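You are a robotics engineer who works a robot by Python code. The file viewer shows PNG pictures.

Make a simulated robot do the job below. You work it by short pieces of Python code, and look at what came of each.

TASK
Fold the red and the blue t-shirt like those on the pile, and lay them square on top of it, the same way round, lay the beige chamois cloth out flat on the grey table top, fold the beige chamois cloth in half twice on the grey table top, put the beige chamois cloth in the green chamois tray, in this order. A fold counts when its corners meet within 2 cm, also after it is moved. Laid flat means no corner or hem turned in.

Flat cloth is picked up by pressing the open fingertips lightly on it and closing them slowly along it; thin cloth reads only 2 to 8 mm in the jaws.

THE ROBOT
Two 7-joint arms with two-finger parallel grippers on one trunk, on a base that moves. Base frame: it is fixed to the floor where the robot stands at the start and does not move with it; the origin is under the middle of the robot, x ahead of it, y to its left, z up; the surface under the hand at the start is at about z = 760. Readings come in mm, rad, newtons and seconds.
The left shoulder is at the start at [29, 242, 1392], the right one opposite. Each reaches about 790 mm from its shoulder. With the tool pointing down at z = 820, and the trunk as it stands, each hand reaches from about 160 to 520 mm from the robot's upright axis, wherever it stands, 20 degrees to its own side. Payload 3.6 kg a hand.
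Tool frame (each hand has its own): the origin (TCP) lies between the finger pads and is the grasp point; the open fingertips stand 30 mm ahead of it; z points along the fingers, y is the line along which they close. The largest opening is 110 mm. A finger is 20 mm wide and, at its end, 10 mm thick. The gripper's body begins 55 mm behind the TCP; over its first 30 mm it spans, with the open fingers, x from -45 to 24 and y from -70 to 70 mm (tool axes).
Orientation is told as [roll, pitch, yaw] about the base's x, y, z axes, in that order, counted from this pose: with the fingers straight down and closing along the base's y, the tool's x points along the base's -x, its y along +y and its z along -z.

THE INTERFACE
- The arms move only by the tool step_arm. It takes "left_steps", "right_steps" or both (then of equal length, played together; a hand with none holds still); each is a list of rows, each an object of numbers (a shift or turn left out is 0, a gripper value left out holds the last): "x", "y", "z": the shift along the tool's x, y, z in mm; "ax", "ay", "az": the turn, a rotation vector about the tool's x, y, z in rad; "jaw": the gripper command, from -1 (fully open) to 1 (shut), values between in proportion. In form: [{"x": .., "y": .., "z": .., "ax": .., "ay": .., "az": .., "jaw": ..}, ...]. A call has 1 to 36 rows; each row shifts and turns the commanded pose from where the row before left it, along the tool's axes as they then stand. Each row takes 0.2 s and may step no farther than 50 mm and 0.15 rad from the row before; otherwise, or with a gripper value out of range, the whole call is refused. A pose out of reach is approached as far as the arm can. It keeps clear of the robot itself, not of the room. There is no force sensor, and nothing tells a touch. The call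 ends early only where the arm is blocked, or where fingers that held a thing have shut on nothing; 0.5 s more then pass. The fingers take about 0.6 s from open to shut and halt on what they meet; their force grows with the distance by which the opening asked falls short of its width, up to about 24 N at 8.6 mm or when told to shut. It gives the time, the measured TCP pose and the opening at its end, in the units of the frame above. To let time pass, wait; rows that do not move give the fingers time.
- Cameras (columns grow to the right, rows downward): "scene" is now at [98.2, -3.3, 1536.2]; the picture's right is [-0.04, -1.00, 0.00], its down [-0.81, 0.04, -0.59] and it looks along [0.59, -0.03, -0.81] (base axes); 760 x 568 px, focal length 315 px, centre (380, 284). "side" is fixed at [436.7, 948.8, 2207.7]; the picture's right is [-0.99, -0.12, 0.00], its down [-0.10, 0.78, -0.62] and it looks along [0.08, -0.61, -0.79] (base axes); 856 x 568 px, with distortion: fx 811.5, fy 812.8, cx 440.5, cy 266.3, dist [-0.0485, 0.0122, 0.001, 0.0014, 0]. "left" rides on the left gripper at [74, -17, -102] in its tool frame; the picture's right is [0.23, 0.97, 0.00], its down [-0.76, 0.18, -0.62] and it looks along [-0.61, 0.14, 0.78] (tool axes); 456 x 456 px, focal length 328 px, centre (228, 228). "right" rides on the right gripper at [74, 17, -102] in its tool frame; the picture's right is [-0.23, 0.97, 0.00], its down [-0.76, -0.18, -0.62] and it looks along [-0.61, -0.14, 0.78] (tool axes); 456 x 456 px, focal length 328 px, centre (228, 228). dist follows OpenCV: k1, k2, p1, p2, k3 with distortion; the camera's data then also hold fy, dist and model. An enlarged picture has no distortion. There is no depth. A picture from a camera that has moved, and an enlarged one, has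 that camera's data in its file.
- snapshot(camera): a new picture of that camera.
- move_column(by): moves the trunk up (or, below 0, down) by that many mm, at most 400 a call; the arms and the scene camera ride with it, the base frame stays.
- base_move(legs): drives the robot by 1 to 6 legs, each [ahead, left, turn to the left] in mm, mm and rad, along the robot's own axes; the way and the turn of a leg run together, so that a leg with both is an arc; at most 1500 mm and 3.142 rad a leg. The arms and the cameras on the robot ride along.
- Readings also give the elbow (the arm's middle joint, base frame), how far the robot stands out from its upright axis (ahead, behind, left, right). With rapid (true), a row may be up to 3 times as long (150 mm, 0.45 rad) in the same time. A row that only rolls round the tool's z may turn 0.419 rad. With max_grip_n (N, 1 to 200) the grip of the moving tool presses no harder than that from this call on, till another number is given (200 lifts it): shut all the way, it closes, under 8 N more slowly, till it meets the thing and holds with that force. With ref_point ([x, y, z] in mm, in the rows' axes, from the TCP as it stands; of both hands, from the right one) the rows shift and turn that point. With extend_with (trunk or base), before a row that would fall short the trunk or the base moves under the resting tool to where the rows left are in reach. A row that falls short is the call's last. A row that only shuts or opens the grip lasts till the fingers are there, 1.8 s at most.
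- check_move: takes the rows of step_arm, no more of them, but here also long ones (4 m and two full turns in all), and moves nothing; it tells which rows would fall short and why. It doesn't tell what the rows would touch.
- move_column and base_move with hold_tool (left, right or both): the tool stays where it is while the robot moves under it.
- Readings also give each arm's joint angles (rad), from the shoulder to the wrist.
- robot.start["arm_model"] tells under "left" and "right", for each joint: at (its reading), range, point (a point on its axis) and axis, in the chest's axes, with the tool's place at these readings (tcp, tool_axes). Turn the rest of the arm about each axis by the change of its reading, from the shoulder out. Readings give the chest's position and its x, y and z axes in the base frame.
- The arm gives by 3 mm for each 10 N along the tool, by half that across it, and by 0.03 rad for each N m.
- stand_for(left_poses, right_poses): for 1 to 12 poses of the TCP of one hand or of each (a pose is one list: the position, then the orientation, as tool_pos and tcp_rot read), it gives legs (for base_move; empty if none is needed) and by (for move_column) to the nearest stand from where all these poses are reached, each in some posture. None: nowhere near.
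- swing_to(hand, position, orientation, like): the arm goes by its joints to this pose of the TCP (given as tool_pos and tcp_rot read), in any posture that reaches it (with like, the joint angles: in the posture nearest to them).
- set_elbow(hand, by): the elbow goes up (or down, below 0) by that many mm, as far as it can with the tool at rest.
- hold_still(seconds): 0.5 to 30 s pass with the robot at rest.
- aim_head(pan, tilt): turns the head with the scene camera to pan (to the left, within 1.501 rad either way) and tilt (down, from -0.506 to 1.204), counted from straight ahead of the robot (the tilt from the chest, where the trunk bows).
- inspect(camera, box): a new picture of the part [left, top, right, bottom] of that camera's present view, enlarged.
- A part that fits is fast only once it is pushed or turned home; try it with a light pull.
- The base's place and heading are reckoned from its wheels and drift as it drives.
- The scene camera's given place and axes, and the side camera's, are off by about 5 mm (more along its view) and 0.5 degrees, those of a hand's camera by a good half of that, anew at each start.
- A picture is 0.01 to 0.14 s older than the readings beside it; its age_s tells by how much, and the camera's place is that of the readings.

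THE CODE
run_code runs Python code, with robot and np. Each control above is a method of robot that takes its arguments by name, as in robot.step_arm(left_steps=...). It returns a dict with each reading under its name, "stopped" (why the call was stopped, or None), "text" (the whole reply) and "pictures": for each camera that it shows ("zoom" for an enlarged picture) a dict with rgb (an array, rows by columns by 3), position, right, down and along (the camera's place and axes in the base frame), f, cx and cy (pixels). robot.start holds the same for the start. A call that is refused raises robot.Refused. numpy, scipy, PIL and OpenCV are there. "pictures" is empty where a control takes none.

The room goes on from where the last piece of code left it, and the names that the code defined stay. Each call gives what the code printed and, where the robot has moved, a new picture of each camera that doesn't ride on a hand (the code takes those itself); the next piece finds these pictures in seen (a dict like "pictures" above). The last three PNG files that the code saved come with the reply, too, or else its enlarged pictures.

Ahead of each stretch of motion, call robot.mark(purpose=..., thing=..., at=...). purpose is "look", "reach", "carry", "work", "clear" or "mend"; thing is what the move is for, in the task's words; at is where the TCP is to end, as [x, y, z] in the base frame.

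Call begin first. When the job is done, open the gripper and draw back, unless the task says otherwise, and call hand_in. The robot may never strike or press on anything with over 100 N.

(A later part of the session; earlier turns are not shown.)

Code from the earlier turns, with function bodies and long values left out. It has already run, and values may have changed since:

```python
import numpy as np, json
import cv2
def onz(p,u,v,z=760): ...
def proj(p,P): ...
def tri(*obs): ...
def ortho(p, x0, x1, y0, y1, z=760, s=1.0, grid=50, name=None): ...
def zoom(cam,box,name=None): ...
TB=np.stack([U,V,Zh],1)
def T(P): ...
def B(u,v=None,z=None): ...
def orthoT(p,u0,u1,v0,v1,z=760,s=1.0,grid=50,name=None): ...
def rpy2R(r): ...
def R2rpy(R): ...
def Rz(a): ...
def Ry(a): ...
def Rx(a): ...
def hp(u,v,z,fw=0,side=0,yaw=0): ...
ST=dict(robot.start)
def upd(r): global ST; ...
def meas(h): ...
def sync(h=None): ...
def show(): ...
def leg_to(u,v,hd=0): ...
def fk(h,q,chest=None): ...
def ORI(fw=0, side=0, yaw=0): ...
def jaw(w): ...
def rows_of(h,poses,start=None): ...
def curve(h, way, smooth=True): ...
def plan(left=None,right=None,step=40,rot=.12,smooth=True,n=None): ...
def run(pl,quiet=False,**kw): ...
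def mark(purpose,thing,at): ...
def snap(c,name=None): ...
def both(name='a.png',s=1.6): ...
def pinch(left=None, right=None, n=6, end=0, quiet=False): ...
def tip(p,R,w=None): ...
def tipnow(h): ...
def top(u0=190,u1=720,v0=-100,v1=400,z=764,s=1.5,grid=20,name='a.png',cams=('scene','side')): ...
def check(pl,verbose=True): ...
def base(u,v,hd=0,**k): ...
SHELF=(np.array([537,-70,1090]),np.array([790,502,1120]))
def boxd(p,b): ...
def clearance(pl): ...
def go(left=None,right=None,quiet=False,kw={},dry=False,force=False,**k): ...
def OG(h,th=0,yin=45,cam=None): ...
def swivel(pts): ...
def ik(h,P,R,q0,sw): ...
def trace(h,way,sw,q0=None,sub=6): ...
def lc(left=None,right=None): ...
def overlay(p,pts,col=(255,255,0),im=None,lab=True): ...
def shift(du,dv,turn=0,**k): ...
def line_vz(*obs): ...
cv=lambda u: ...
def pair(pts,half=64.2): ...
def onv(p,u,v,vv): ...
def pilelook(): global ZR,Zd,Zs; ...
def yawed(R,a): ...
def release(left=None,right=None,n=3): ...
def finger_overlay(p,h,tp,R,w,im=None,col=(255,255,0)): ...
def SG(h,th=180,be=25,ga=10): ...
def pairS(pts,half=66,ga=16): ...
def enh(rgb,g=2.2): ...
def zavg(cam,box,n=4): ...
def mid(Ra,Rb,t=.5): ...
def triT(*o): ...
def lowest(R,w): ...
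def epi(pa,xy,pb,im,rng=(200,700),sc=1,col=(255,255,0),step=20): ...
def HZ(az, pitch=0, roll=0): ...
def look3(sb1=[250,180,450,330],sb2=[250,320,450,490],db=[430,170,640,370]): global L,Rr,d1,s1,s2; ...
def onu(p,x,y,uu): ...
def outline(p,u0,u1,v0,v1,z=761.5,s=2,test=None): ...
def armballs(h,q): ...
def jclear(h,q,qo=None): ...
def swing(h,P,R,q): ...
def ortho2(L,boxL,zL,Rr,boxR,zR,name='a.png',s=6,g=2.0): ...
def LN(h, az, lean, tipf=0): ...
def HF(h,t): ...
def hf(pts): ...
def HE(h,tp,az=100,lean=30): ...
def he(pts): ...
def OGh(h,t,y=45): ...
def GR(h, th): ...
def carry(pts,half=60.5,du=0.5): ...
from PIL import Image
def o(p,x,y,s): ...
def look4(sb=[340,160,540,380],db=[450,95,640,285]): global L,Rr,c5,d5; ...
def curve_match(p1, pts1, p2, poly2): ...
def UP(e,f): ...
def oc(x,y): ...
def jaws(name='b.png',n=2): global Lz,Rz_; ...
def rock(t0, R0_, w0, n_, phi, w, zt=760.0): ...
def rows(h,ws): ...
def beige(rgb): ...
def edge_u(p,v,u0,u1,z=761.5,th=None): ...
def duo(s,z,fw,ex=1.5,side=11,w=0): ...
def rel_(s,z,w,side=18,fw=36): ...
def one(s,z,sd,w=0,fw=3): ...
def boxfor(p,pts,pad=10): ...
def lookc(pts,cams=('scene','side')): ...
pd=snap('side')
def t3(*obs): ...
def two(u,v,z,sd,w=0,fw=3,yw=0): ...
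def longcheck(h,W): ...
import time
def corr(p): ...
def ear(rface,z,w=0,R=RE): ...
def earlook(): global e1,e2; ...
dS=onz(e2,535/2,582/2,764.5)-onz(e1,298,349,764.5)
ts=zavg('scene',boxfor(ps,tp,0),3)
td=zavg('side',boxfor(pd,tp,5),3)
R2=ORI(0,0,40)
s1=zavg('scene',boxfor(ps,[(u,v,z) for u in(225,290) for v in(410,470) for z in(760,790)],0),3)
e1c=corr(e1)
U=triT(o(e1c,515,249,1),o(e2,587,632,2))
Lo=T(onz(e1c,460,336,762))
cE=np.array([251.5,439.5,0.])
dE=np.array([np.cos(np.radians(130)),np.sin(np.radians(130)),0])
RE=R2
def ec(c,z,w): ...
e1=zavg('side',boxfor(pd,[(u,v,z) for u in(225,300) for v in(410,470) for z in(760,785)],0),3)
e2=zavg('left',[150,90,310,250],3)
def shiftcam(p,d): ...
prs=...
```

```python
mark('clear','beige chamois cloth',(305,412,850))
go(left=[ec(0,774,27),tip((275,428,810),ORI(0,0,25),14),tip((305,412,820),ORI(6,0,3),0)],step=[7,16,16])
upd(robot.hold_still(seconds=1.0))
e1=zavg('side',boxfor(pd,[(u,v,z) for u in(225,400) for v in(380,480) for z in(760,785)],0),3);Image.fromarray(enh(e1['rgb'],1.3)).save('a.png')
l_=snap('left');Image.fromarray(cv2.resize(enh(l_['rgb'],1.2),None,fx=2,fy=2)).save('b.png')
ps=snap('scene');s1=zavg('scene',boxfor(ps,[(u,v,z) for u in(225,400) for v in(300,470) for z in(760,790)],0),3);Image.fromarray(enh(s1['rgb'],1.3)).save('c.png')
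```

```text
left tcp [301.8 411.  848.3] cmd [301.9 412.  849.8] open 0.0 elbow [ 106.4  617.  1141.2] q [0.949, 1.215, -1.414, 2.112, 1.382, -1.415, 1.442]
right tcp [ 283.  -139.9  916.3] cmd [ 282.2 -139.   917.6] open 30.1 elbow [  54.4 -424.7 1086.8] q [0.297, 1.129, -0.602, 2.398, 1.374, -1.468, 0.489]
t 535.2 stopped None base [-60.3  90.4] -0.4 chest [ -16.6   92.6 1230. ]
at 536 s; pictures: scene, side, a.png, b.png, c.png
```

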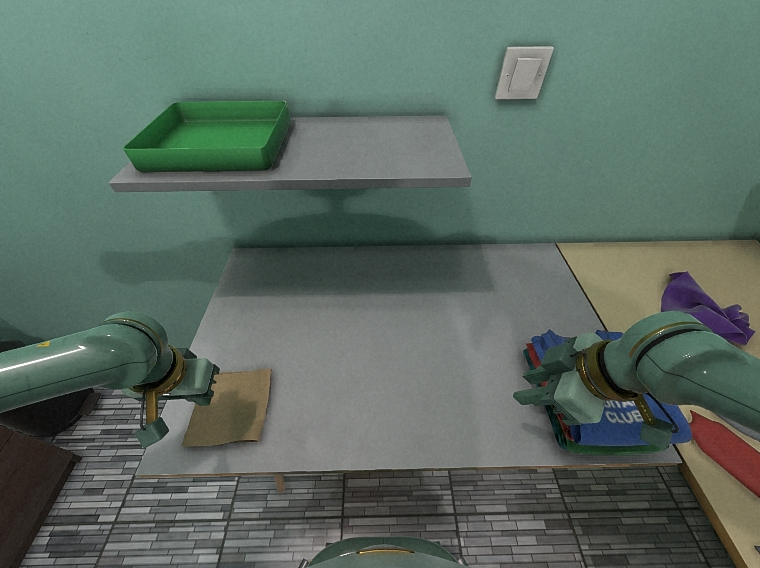

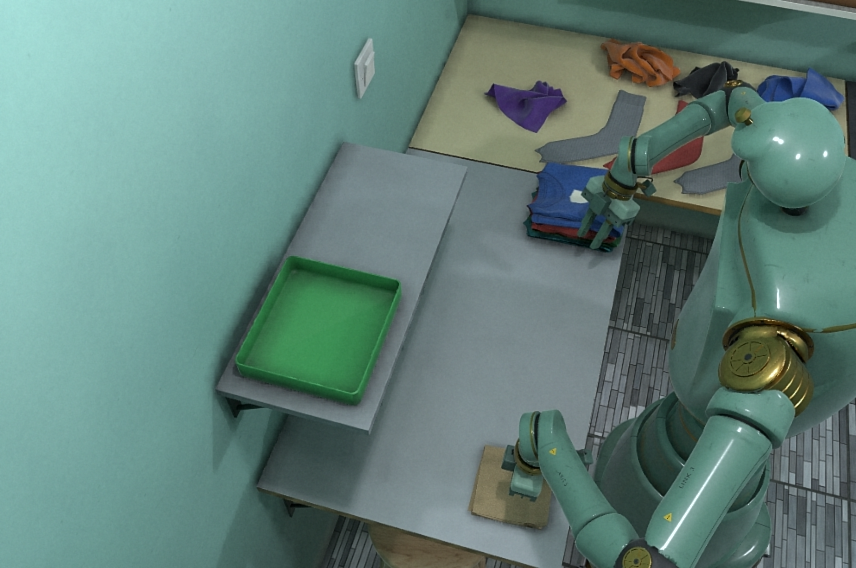

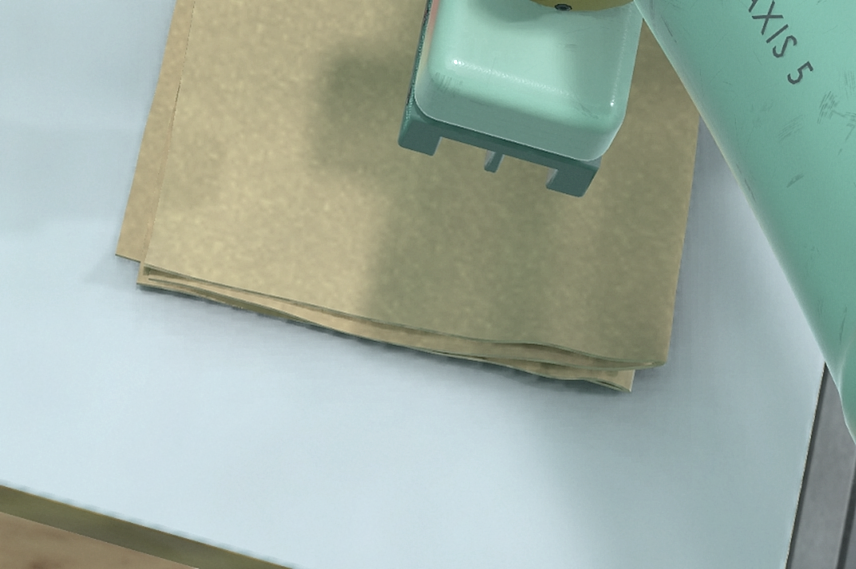

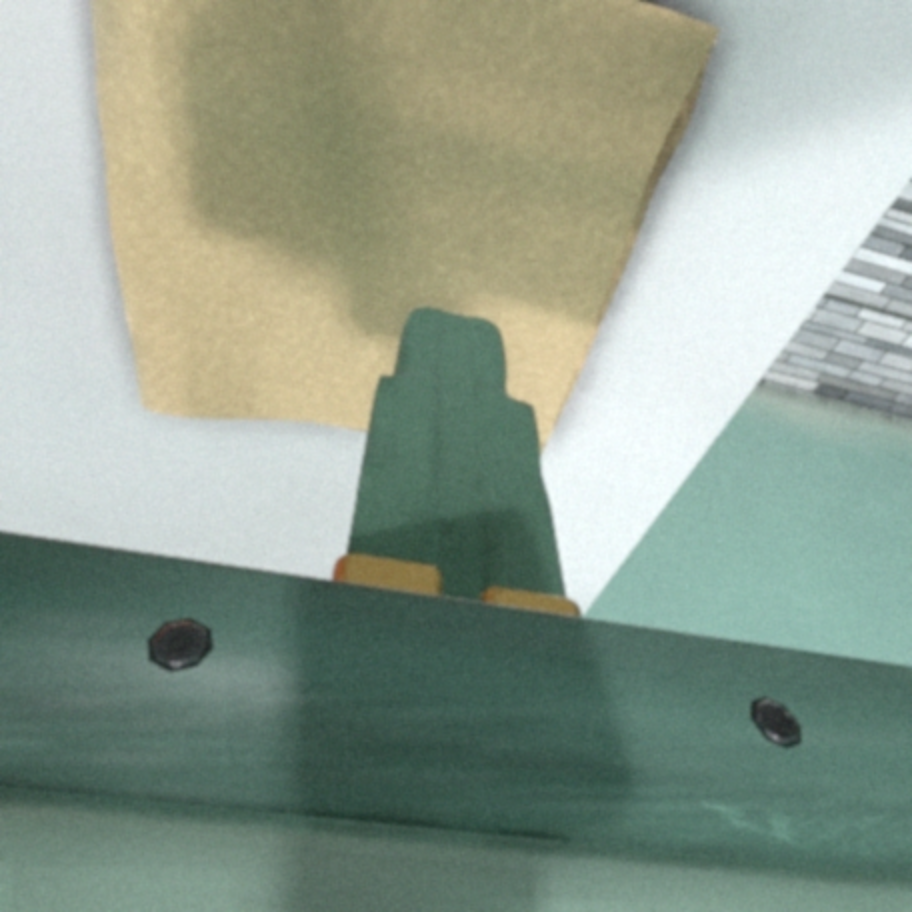

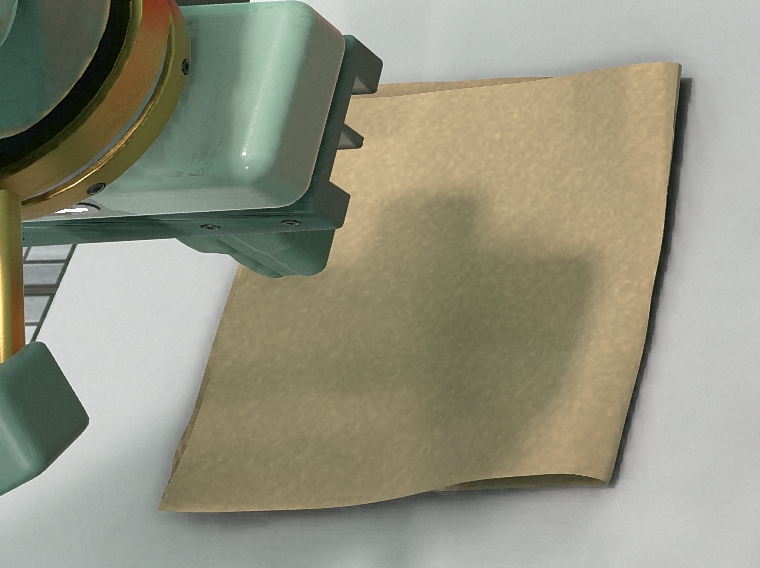

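```python
e1c=corr(e1)
U=triT(o(e1c,666,364,1),o(l_,717,35,2));Lo=T(onz(e1c,632,390,762));print('near',U,Lo,np.linalg.norm(U[0]-Lo))
print('far',T(onz(e1c,143,263,771)),T(onz(e1c,137,286,764.5)),T(onz(e1c,116,255,761)))
print('hem',[np.round(T(onz(l_,x/2,y/2,765)),1) for x,y in[(690,115),(640,225),(600,325),(545,445)]])
print('table edge',[np.round(T(onz(l_,x/2,y/2,760)),1) for x,y in[(910,181),(762,382),(587,613)]])
print('fold',[np.round(T(onz(l_,x/2,y/2,766)),1) for x,y in[(92,5),(108,210),(145,408)]])
```

```text
near (array([236.9, 450.8, 771.2]), [0.5, 0.5]) [243.4 456.4 762. ] 12.579745625409142
far [373.8 461.5 771. ] [374.2 465.4 764.5] [381.9 457.4 761. ]
hem [array([255. , 455.7, 765. ]), array([284.3, 457. , 765. ]), array([317.4, 460.1, 765. ]), array([370.7, 462.6, 765. ])]
table edge [array([254. , 522.5, 760. ]), array([324.8, 524.6, 760. ]), array([476.2, 526.8, 760. ])]
fold [array([272.6, 313.8, 766. ]), array([322.6, 313.4, 766. ]), array([395.9, 320.2, 766. ])]
at 536 s; pictures: none, as the robot has not moved
```

```python
mark('reach','beige chamois cloth',(311,417,793))
Ra=ORI(0,0,3);Rb=ORI(0,0,1)
go(left=[tip((311,417,778),Ra,0),tip((311,417,763.3),Ra,0)],step=[16,6],quiet=True)
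mark('carry','beige chamois cloth',(311,506,793))
go(left=[tip((311,427,763.3),Ra,0),tip((311,496,763.3),Rb,0),tip((311,506,763.3),Rb,0)],step=[5,11,5])
e1=zavg('side',boxfor(pd,[(u,v,z) for u in(225,400) for v in(400,545) for z in(760,785)],0),3);Image.fromarray(enh(e1['rgb'],1.3)).save('a.png')
l_=snap('left');Image.fromarray(cv2.resize(enh(l_['rgb'],1.2),None,fx=2,fy=2)).save('b.png')
ps=snap('scene');s1=zavg('scene',boxfor(ps,[(u,v,z) for u in(225,400) for v in(390,560) for z in(760,790)],0),3);Image.fromarray(enh(s1['rgb'],1.3)).save('c.png')
```

```text
left tcp [311.3 505.3 792.2] cmd [311.  506.  793.3] open 0.0 elbow [  95.   619.4 1137.1] q [0.867, 1.236, -1.393, 1.752, 1.508, -1.225, 0.962]
right tcp [ 282.9 -139.9  916.3] cmd [ 282.2 -139.   917.6] open 30.1 elbow [  54.4 -424.7 1086.8] q [0.297, 1.129, -0.602, 2.398, 1.374, -1.468, 0.487]
t 540.3 stopped None base [-60.3  90.4] -0.4 chest [ -16.7   92.4 1230. ]
at 540 s; pictures: scene, side, a.png, b.png, c.png
```

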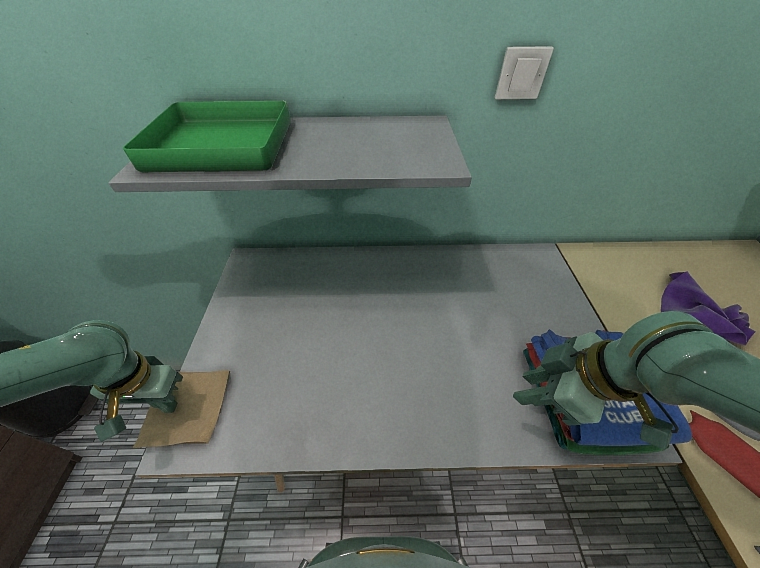

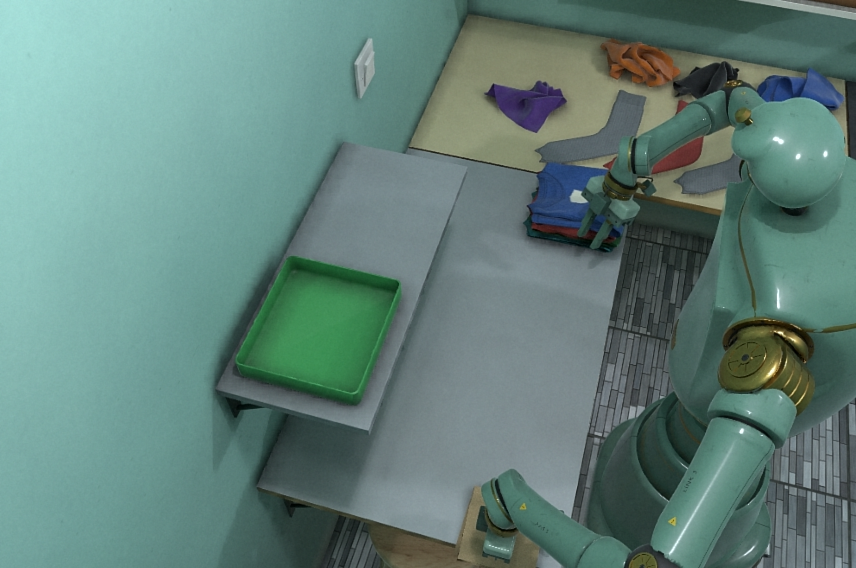

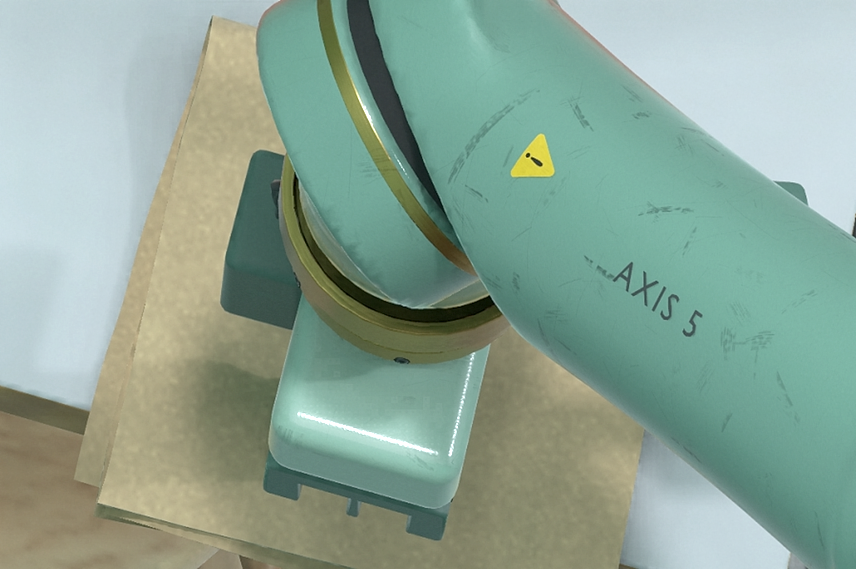

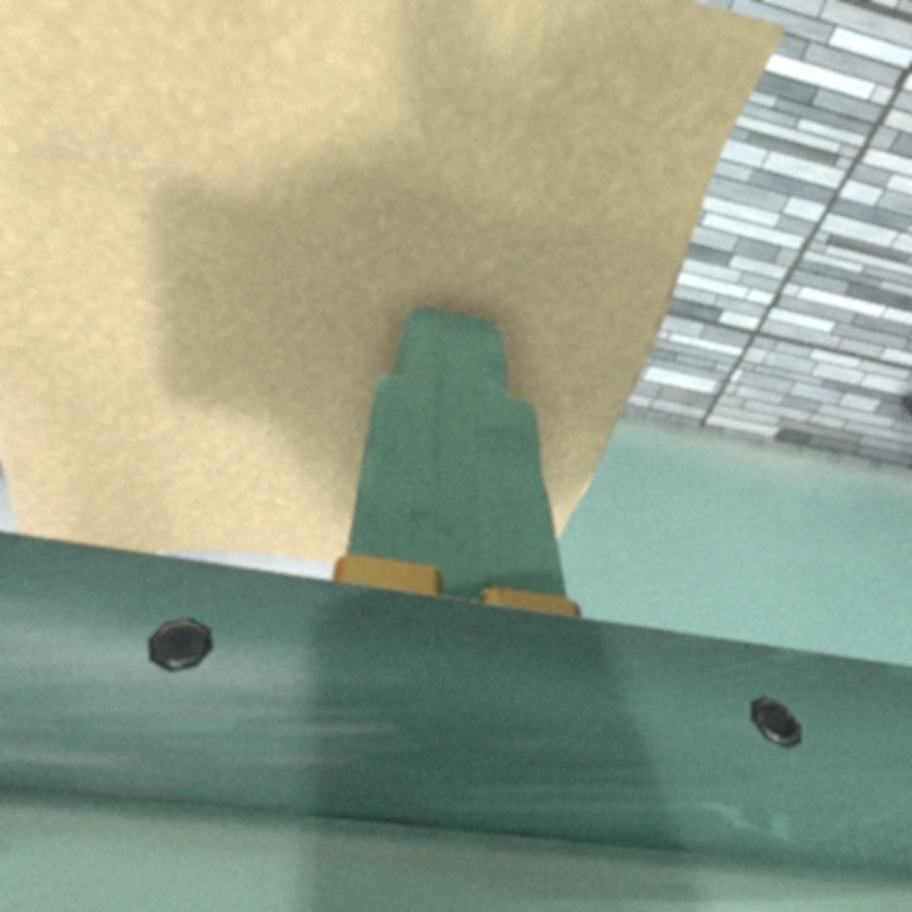

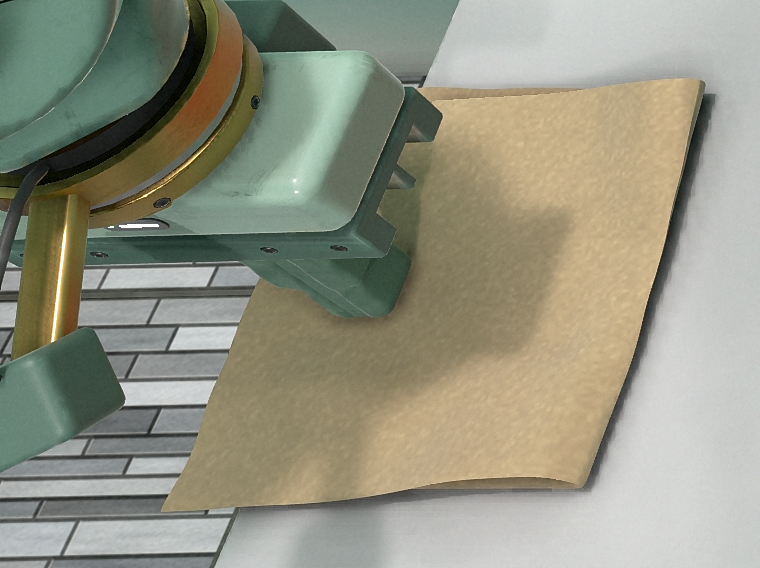

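```python
mark('reach','beige chamois cloth',(300,590,800))
go(left=[tip((311,506,776),Rb,0),tip((285,512,812),ORI(12,-18,0),16)],step=[7,18],quiet=True)
base(-25,165,0)
print(ST['text'])
l_=snap('left');Image.fromarray(cv2.resize(enh(l_['rgb'],1.2),None,fx=2,fy=2)).save('b.png')
```

```text
left tcp [309.6 596.3 838.6] cmd [309.6 596.3 838.6] open 16.1 elbow [  58.6  719.9 1201.8] q [0.74, 1.546, -1.358, 1.883, 1.798, -0.684, 0.396]
right tcp [318.  -63.7 916.2] cmd [318.  -63.7 916.2] open 30.1 elbow [  91.3 -349.1 1087. ] q [0.297, 1.129, -0.602, 2.398, 1.374, -1.468, 0.487]
t 543.4 stopped None base [-26.6 166.1] 0.17 chest [  16.8  166.4 1230.1]
t: 543.4
left_tool_pos: [395.8, 542.9, 838.6]
left_tcp_rot: [-0.323, -0.199, -0.073]
left_opening: 16.1
left_joint angles: [0.74, 1.546, -1.358, 1.883, 1.798, -0.684, 0.396]
left_elbow: [166.2, 702.9, 1201.8]
right_tool_pos: [304.8, -110.8, 916.2]
right_tcp_rot: [-0.021, -0.407, 0.784]
right_opening: 30.1
right_joint angles: [0.297, 1.129, -0.602, 2.398, 1.374, -1.468, 0.487]
right_elbow: [37.8, -358.9, 1087.0]
trunk travel left (down, up): [-343.0, 420.0]
robot x, y, heading: [-1.3, 168.2, -0.148]
stands out: [380.0, 320.0, 610.0, 590.0]
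chest position: [41.6, 162.0, 1230.1]
chest axes: [[0.9836, -0.1421, -0.1114], [0.1431, 0.9897, 0.0005], [0.1102, -0.0164, 0.9938]]
head pan, tilt: [-0.002, 0.848]
at 543 s; pictures: scene, side, b.png
```

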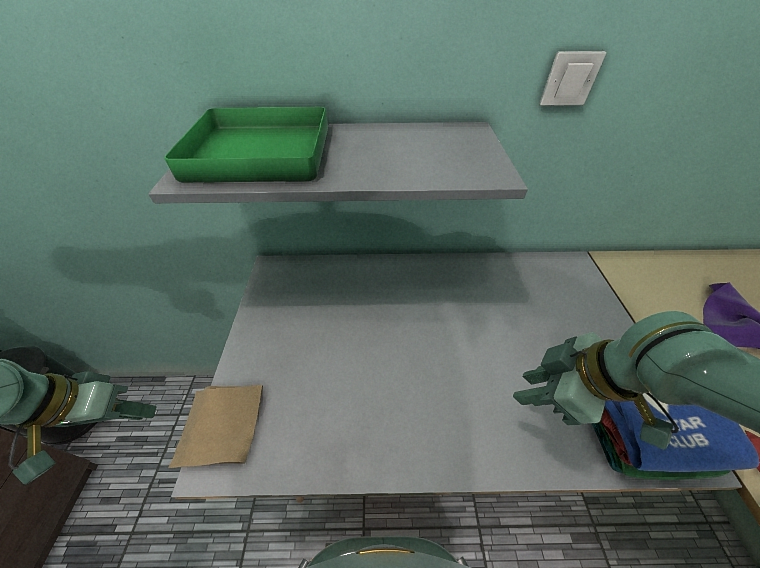

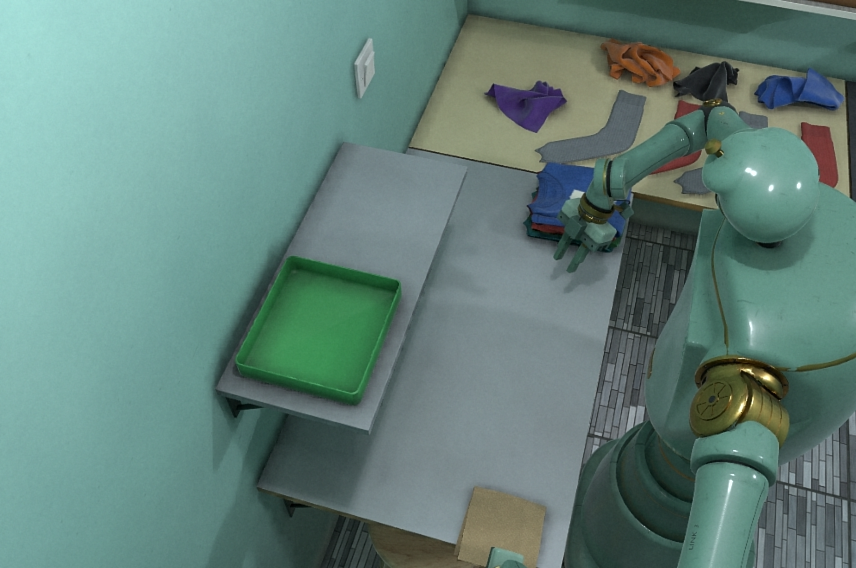

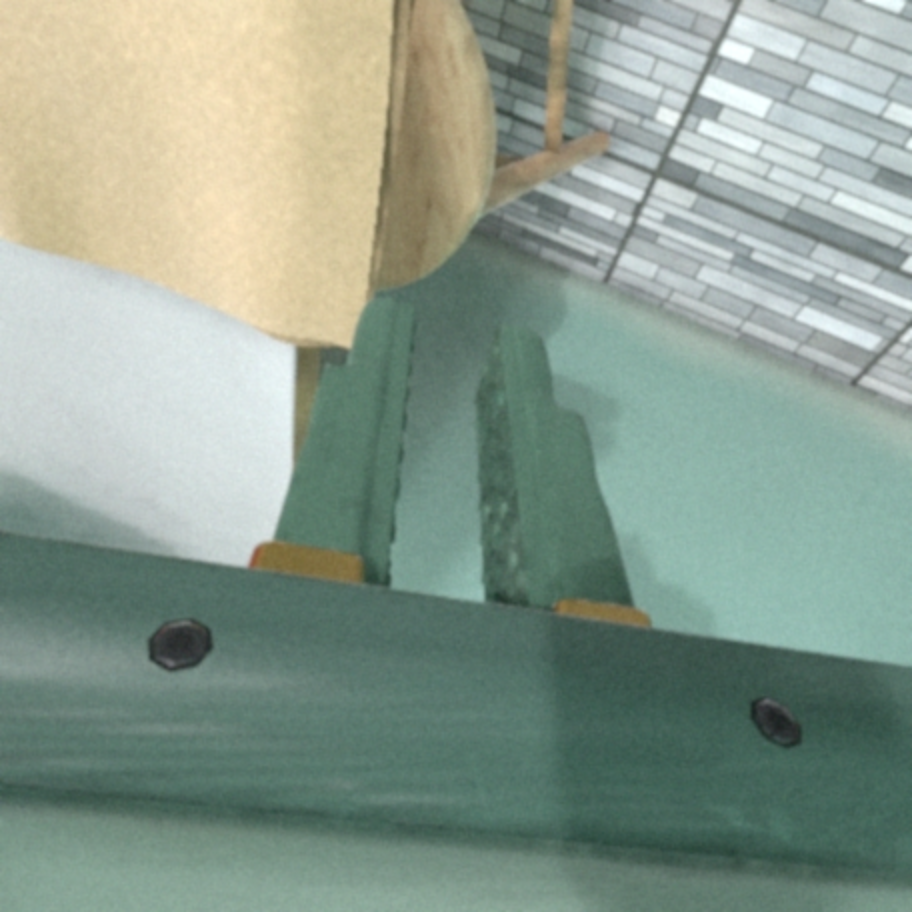

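```python
for z in(450,550,650,735): print(z,T(onz(l_,495/2,140/2,z)))
print('edge',T(onz(l_,296/2,400/2,760)),'hem',T(onz(l_,397/2,5/2,766)),T(onz(l_,378/2,240/2,766)))
RG=ORI(27,-58,0)
mark('reach','beige chamois cloth',(298,552,781))
Wg=[tip((312,580,785),ORI(22,-45,0),30),tip((309,564,768),RG,34)]
longcheck('left',Wg+[tip((311,531,767),RG,34),tip((311,520,900),ORI(27,-30,0),0),tip((380,380,1150),ORI(27,-25,0),0),tip((450,260,1290),ORI(27,-20,0),0),tip((655,205,1280),ORI(27,-20,0),0),tip((655,300,1200),ORI(27,-32,0),0),tip((655,428,1134),ORI(27,-35,0),0)])
go(left=Wg,step=20,rot=.14)
l_=snap('left');Image.fromarray(cv2.resize(enh(l_['rgb'],1.2),None,fx=2,fy=2)).save('b.png')
```

```text
450 [429.6 509.4 450. ]
550 [384.6 529.6 550. ]
650 [339.7 549.8 650. ]
735 [301.5 567.  735. ]
edge [416.7 522.8 760. ] hem [268.5 543.5 766. ] [327.3 548.  766. ]
every row is in reach
left tcp [295.9 586.6 782. ] cmd [295.4 586.7 782.2] open 33.9 elbow [ -23.1  629.8 1013.1] q [-0.272, 0.773, 0.15, 1.318, 2.471, -1.405, -0.187]
right tcp [318.2 -63.3 916.3] cmd [318.  -63.7 916.2] open 30.1 elbow [  91.3 -349.1 1087. ] q [0.297, 1.129, -0.602, 2.398, 1.374, -1.468, 0.489]
t 546.8 stopped None base [-26.6 166.1] 0.17 chest [  17.3  167.4 1229.8]
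at 547 s; pictures: scene, side, b.png
```

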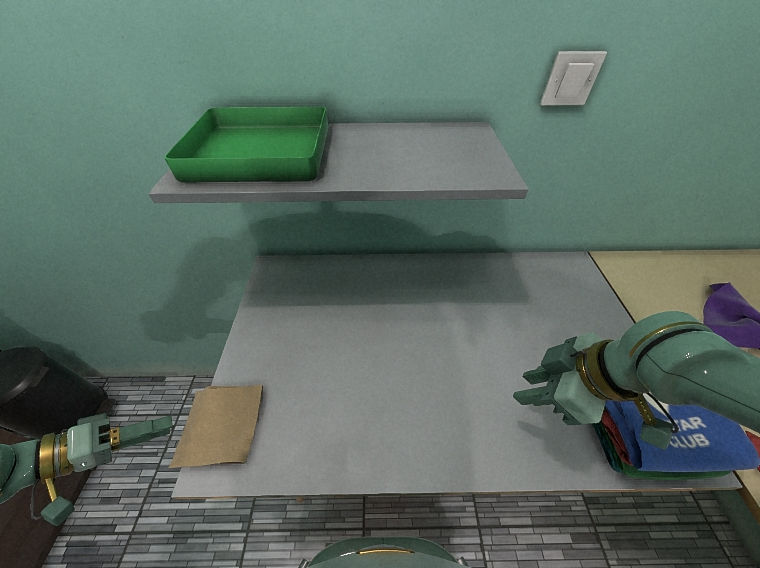

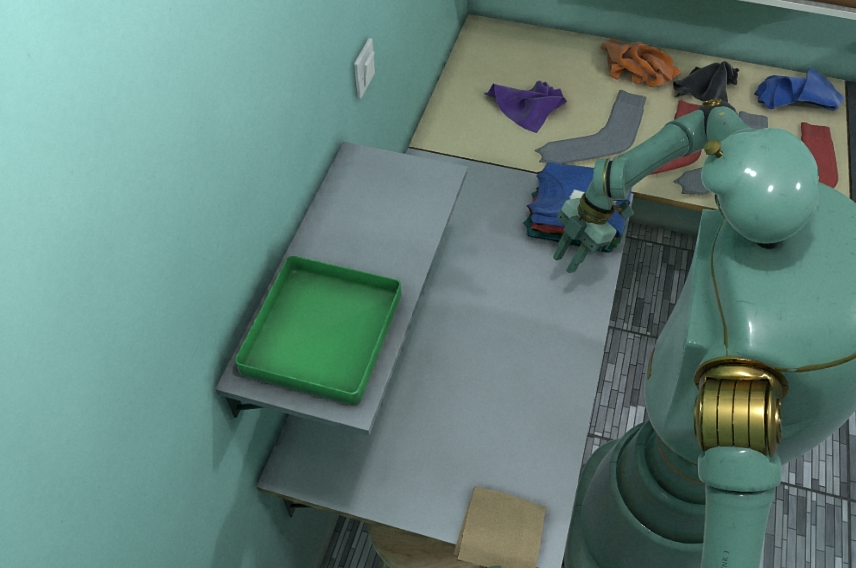

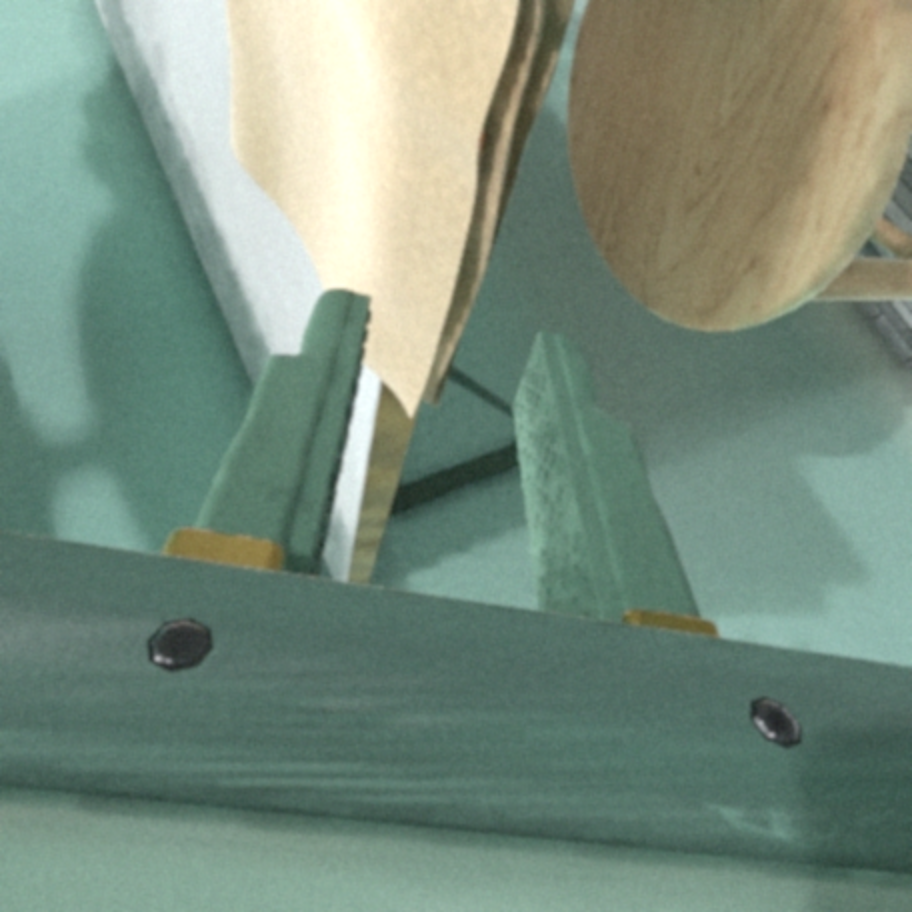

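```python
for nm,P in(('top',[(518,0),(478,150),(470,230),(440,360),(412,412)]),('bottom',[(570,10),(500,220),(470,320),(440,398)])):
    print(nm,[np.round(onv(l_,x/2,y/2,547.5),1) for x,y in P])
print('edge',[np.round(onv(l_,x/2,y/2,523),1) for x,y in[(381,387),(349,580)]])
print(tipnow('left'))
```

```text
top [array([240.2, 547.5, 765.9]), array([266.7, 547.5, 765.3]), array([288.2, 547.5, 761.5]), array([342.2, 547.5, 757.5]), array([372.1, 547.5, 761.6])]
bottom [array([242.5, 547.5, 755.7]), array([287.3, 547.5, 754.4]), array([324.9, 547.5, 752.1]), array([368.4, 547.5, 752.1])]
edge [array([398.2, 523. , 759.2]), array([725.8, 523. , 751.5])]
[309. 564. 768.]
at 547 s; pictures: none, as the robot has not moved
```

```python
yG=RG[:,1]@TB
def lg(v,z,w,u=316): return tip(np.array([u,v,z],float)-yG*max(w,5)/2,RG,w)
print(yG,lg(531,738,44)[0])
go(left=[lg(556,739,44,312),lg(532,738,44)],step=[14,9])
l_=snap('left');Image.fromarray(cv2.resize(enh(l_['rgb'],1.1),None,fx=2,fy=2)).save('b.png')
ps=snap('scene');s1=zavg('scene',boxfor(ps,[(u,v,z) for u in(225,400) for v in(470,600) for z in(740,790)],0),2);Image.fromarray(enh(s1['rgb'],1.3)).save('c.png')
```

```text
[-1.56413778e-17  5.29919264e-01 -8.48048096e-01] (np.float64(302.3802850078136), np.float64(542.0102677818966), np.float64(770.8219037671879))
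left tcp [301.8 543.  770.2] cmd [302.4 543.  770.8] open 44.1 elbow [-27.5 613.7 999.1] q [-0.272, 0.709, 0.105, 1.41, 2.358, -1.292, -0.173]
right tcp [318.1 -63.3 916.3] cmd [318.  -63.7 916.2] open 30.1 elbow [  91.3 -349.1 1087. ] q [0.297, 1.129, -0.602, 2.398, 1.374, -1.468, 0.489]
t 548.2 stopped None base [-26.6 166.1] 0.17 chest [  17.1  167.3 1229.7]
at 548 s; pictures: scene, side, b.png, c.png
```

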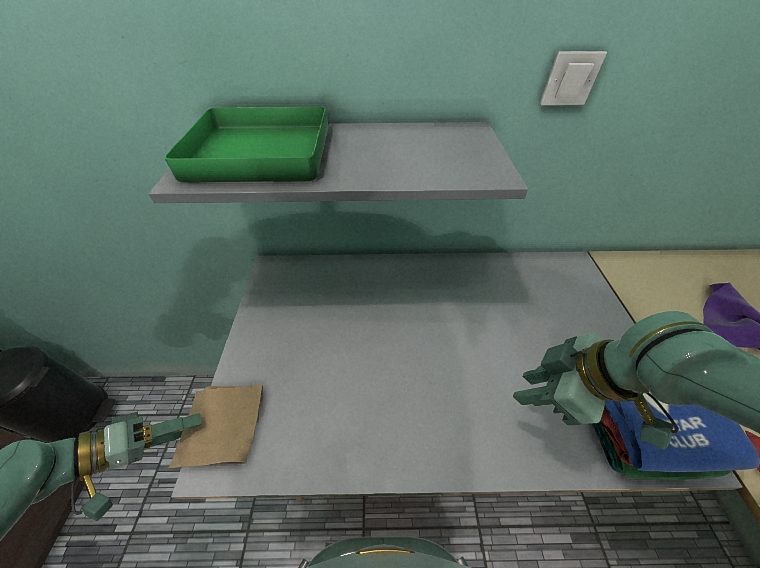

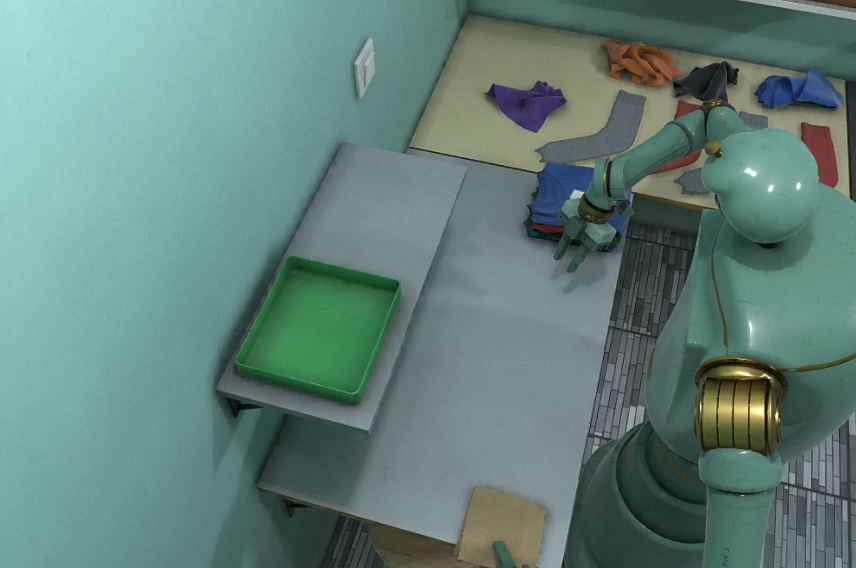

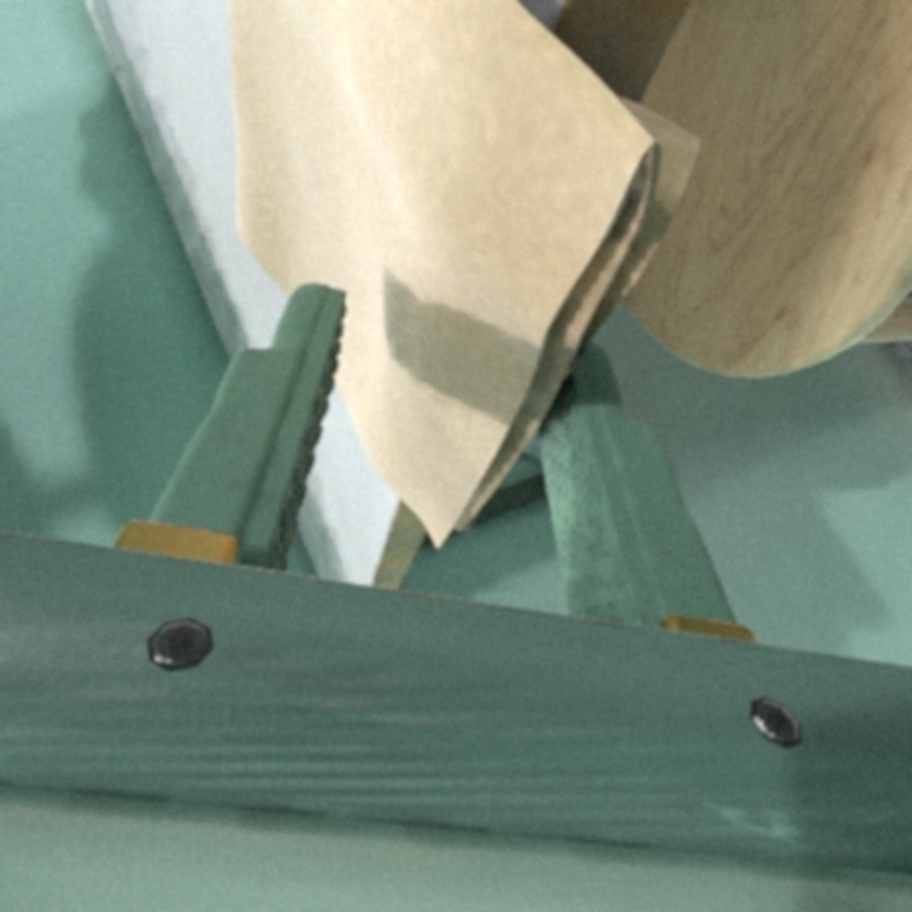

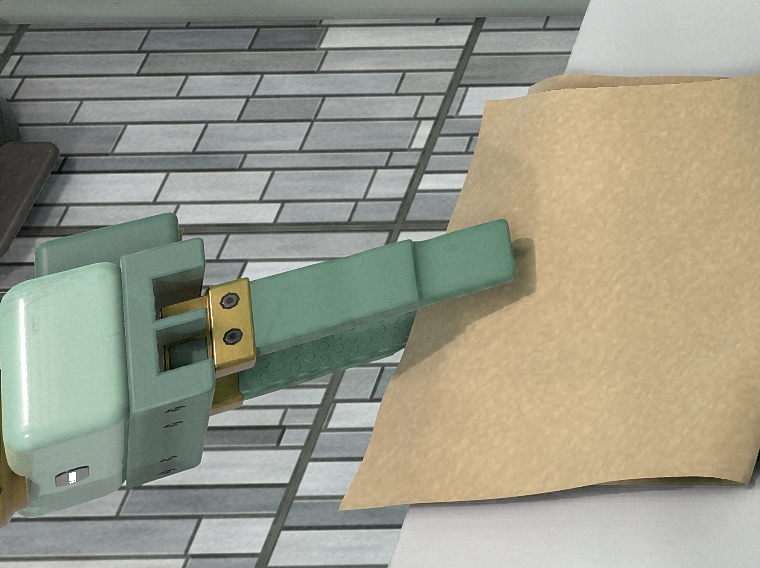

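```python
go(left=[lg(532,750,33),lg(531.5,760,20),lg(531,765,10)],step=4,quiet=True)
run({'left':rows('left',[lg(531,766,5),lg(531,766,0),lg(531,766,0)])})
l_=zavg('left',[120,20,380,280],2);Image.fromarray(cv2.resize(enh(l_['rgb'],1.0),None,fx=2,fy=2)).save('b.png')
ps=snap('scene');s1=zavg('scene',boxfor(ps,[(u,v,z) for u in(225,400) for v in(470,600) for z in(740,790)],0),2);Image.fromarray(enh(s1['rgb'],1.3)).save('c.png')
```

```text
left tcp [302.  553.  781.8] cmd [302.4 552.3 782.3] open 4.5 elbow [ -29.6  621.5 1006.9] q [-0.29, 0.738, 0.126, 1.428, 2.382, -1.304, -0.154]
right tcp [318.1 -63.3 916.3] cmd [318.  -63.7 916.2] open 30.1 elbow [  91.3 -349.1 1087. ] q [0.297, 1.129, -0.602, 2.398, 1.374, -1.468, 0.489]
t 554.8 stopped None base [-26.6 166.1] 0.17 chest [  17.1  167.4 1229.7]
at 555 s; pictures: scene, side, b.png, c.png
```

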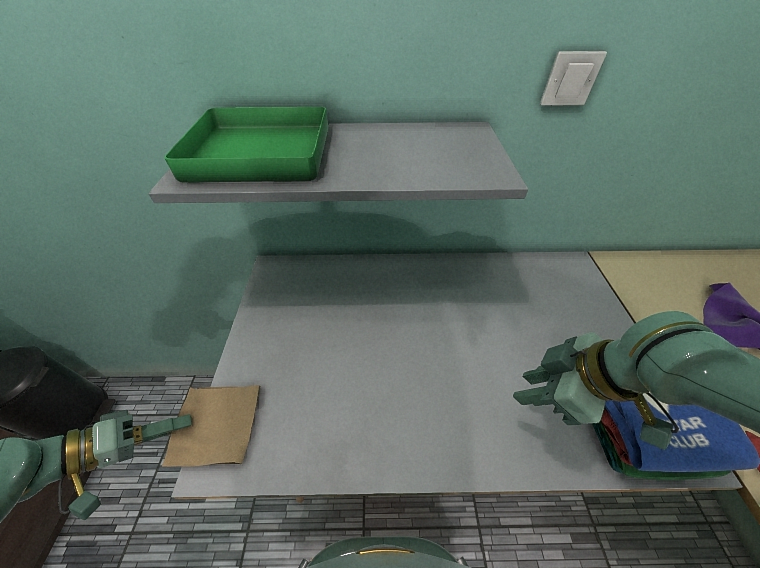

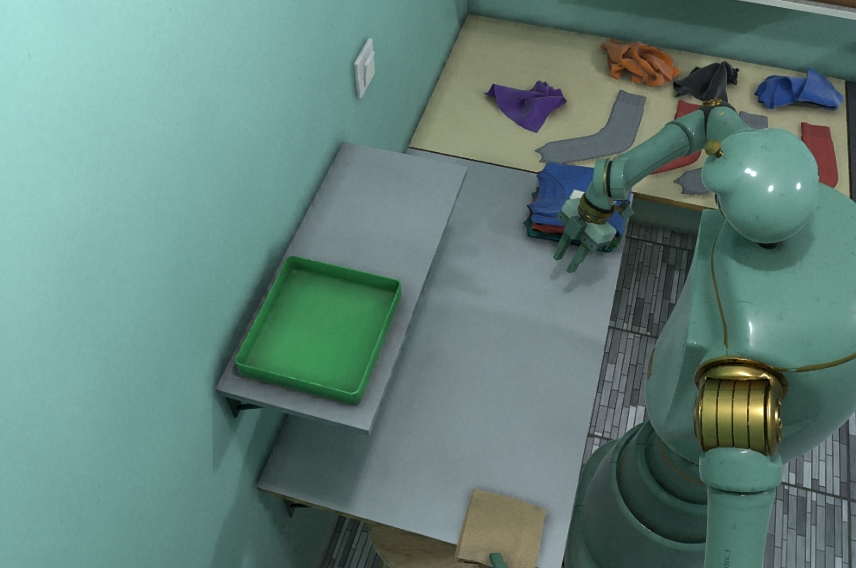

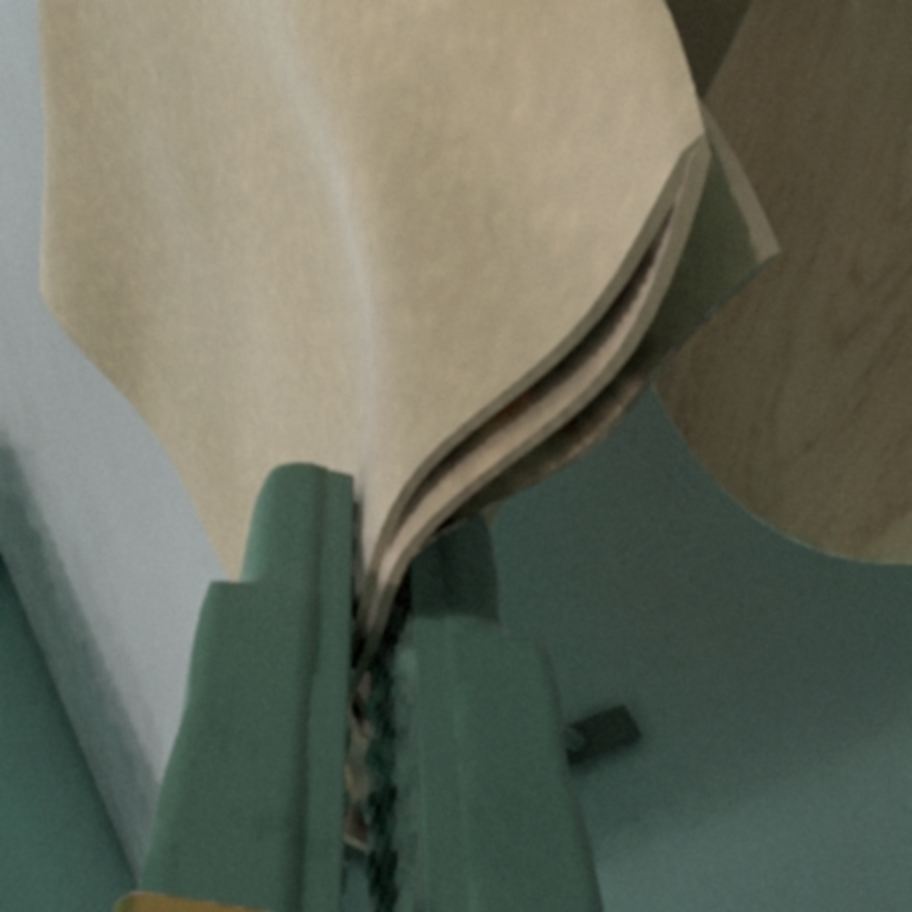

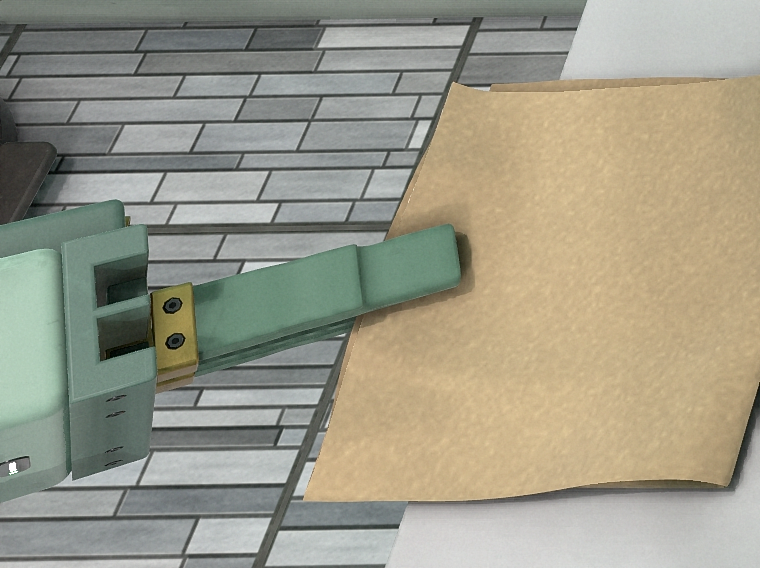

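```python
mark('carry','beige chamois cloth',(641,440,1160))
def cg(u,v,z,sd,w=0,fw=27): return tip((u,v,z),ORI(fw,-sd,0),w)
Wc=[cg(316,512,808,50),cg(318,465,865,34),cg(328,420,935,18),cg(375,320,1150,12),cg(425,245,1280,10),cg(470,225,1290,10)]
pl=go(left=Wc,step=[14,20,26,38,34,20],dry=True)
go(left=Wc,step=[14,20,26,38,34,20])
time.sleep(1.5)
l_=snap('left');Image.fromarray(cv2.resize(enh(l_['rgb'],1.1),None,fx=2,fy=2)).save('b.png')
```

```text
clearance {'left': {'shelf': 190, 'table': 96, 'wall': 322}}
check(25 rows): left hand would fall short: row 11, 12, 13, 14, 15, 16, 17, 18, 19, 20 (row 11: joint 4 at its end (1 is at the shoulder); short by 10.0 mm and 0.035 rad; another posture of the arm reaches the last pose; with extend_with the robot looks for a place from which the rows are in reach)
check(25 rows): left hand would fall short: row 11, 12, 13, 14, 15, 16, 17, 18, 19, 20 (row 11: joint 4 at its end (1 is at the shoulder); short by 10.0 mm and 0.035 rad; another posture of the arm reaches the last pose; with extend_with the robot looks for a place from which the rows are in reach)
Traceback (most recent call last):
  File "code249", line 5, in <module>
    go(left=Wc,step=[14,20,26,38,34,20])
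    ~~^^^^^^^^^^^^^^^^^^^^^^^^^^^^^^^^^^
  File "code25", line 23, in go
    if not ok or (bad and not force): raise RuntimeError('not run')
                                      ^^^^^^^^^^^^^^^^^^^^^^^^^^^^^
RuntimeError: not run
at 555 s; pictures: scene, side
```

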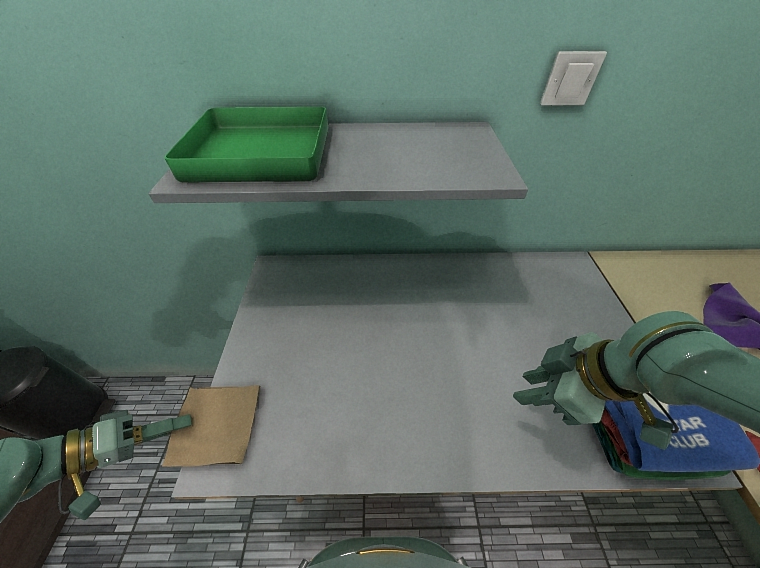

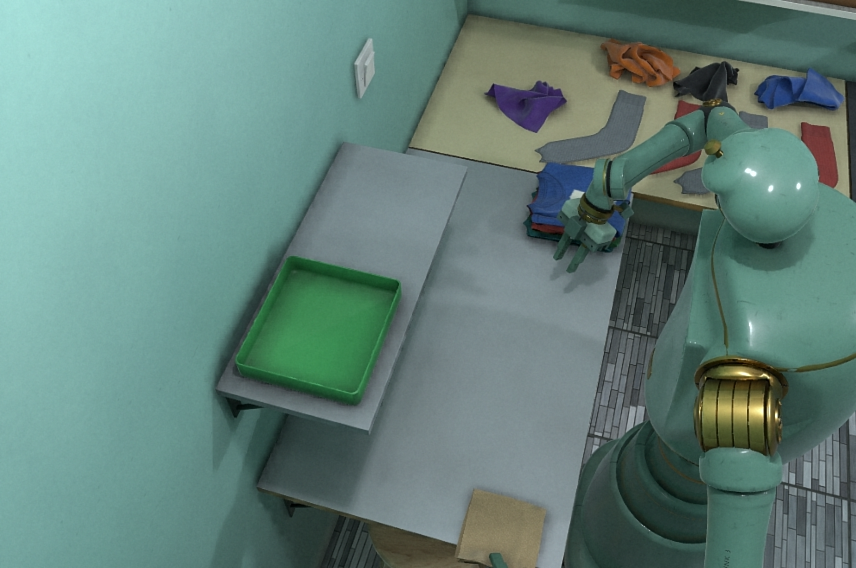

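```python
Wc=[cg(318,512,808,50),cg(330,465,865,36),cg(378,390,930,20),cg(425,270,1040,12),cg(430,225,1200,10),cg(440,215,1275,10),cg(480,212,1292,10)]
st=[14,20,28,36,38,26,16]
pl=go(left=Wc,step=st,dry=True)
if check(pl,False):
    run(pl)
    time.sleep(1.5)
    l_=snap('left');Image.fromarray(cv2.resize(enh(l_['rgb'],1.1),None,fx=2,fy=2)).save('b.png')
```

```text
clearance {'left': {'shelf': 118, 'table': 96, 'wall': 312}}
check(27 rows): every row is in reach
left tcp [ 466.4  216.5 1318.1] cmd [ 466.4  216.6 1318.3] open 4.5 elbow [ 324.8  479.3 1323. ] q [1.955, 0.302, -1.058, 1.597, 2.328, -2.382, 2.19]
right tcp [317.9 -63.3 916.5] cmd [318.  -63.7 916.2] open 30.1 elbow [  91.6 -349.2 1086.1] q [0.298, 1.131, -0.602, 2.4, 1.375, -1.47, 0.49]
t 560.8 stopped None base [-26.6 166.1] 0.17 chest [  16.9  167.1 1229.3]
at 562 s; pictures: scene, side, b.png
```

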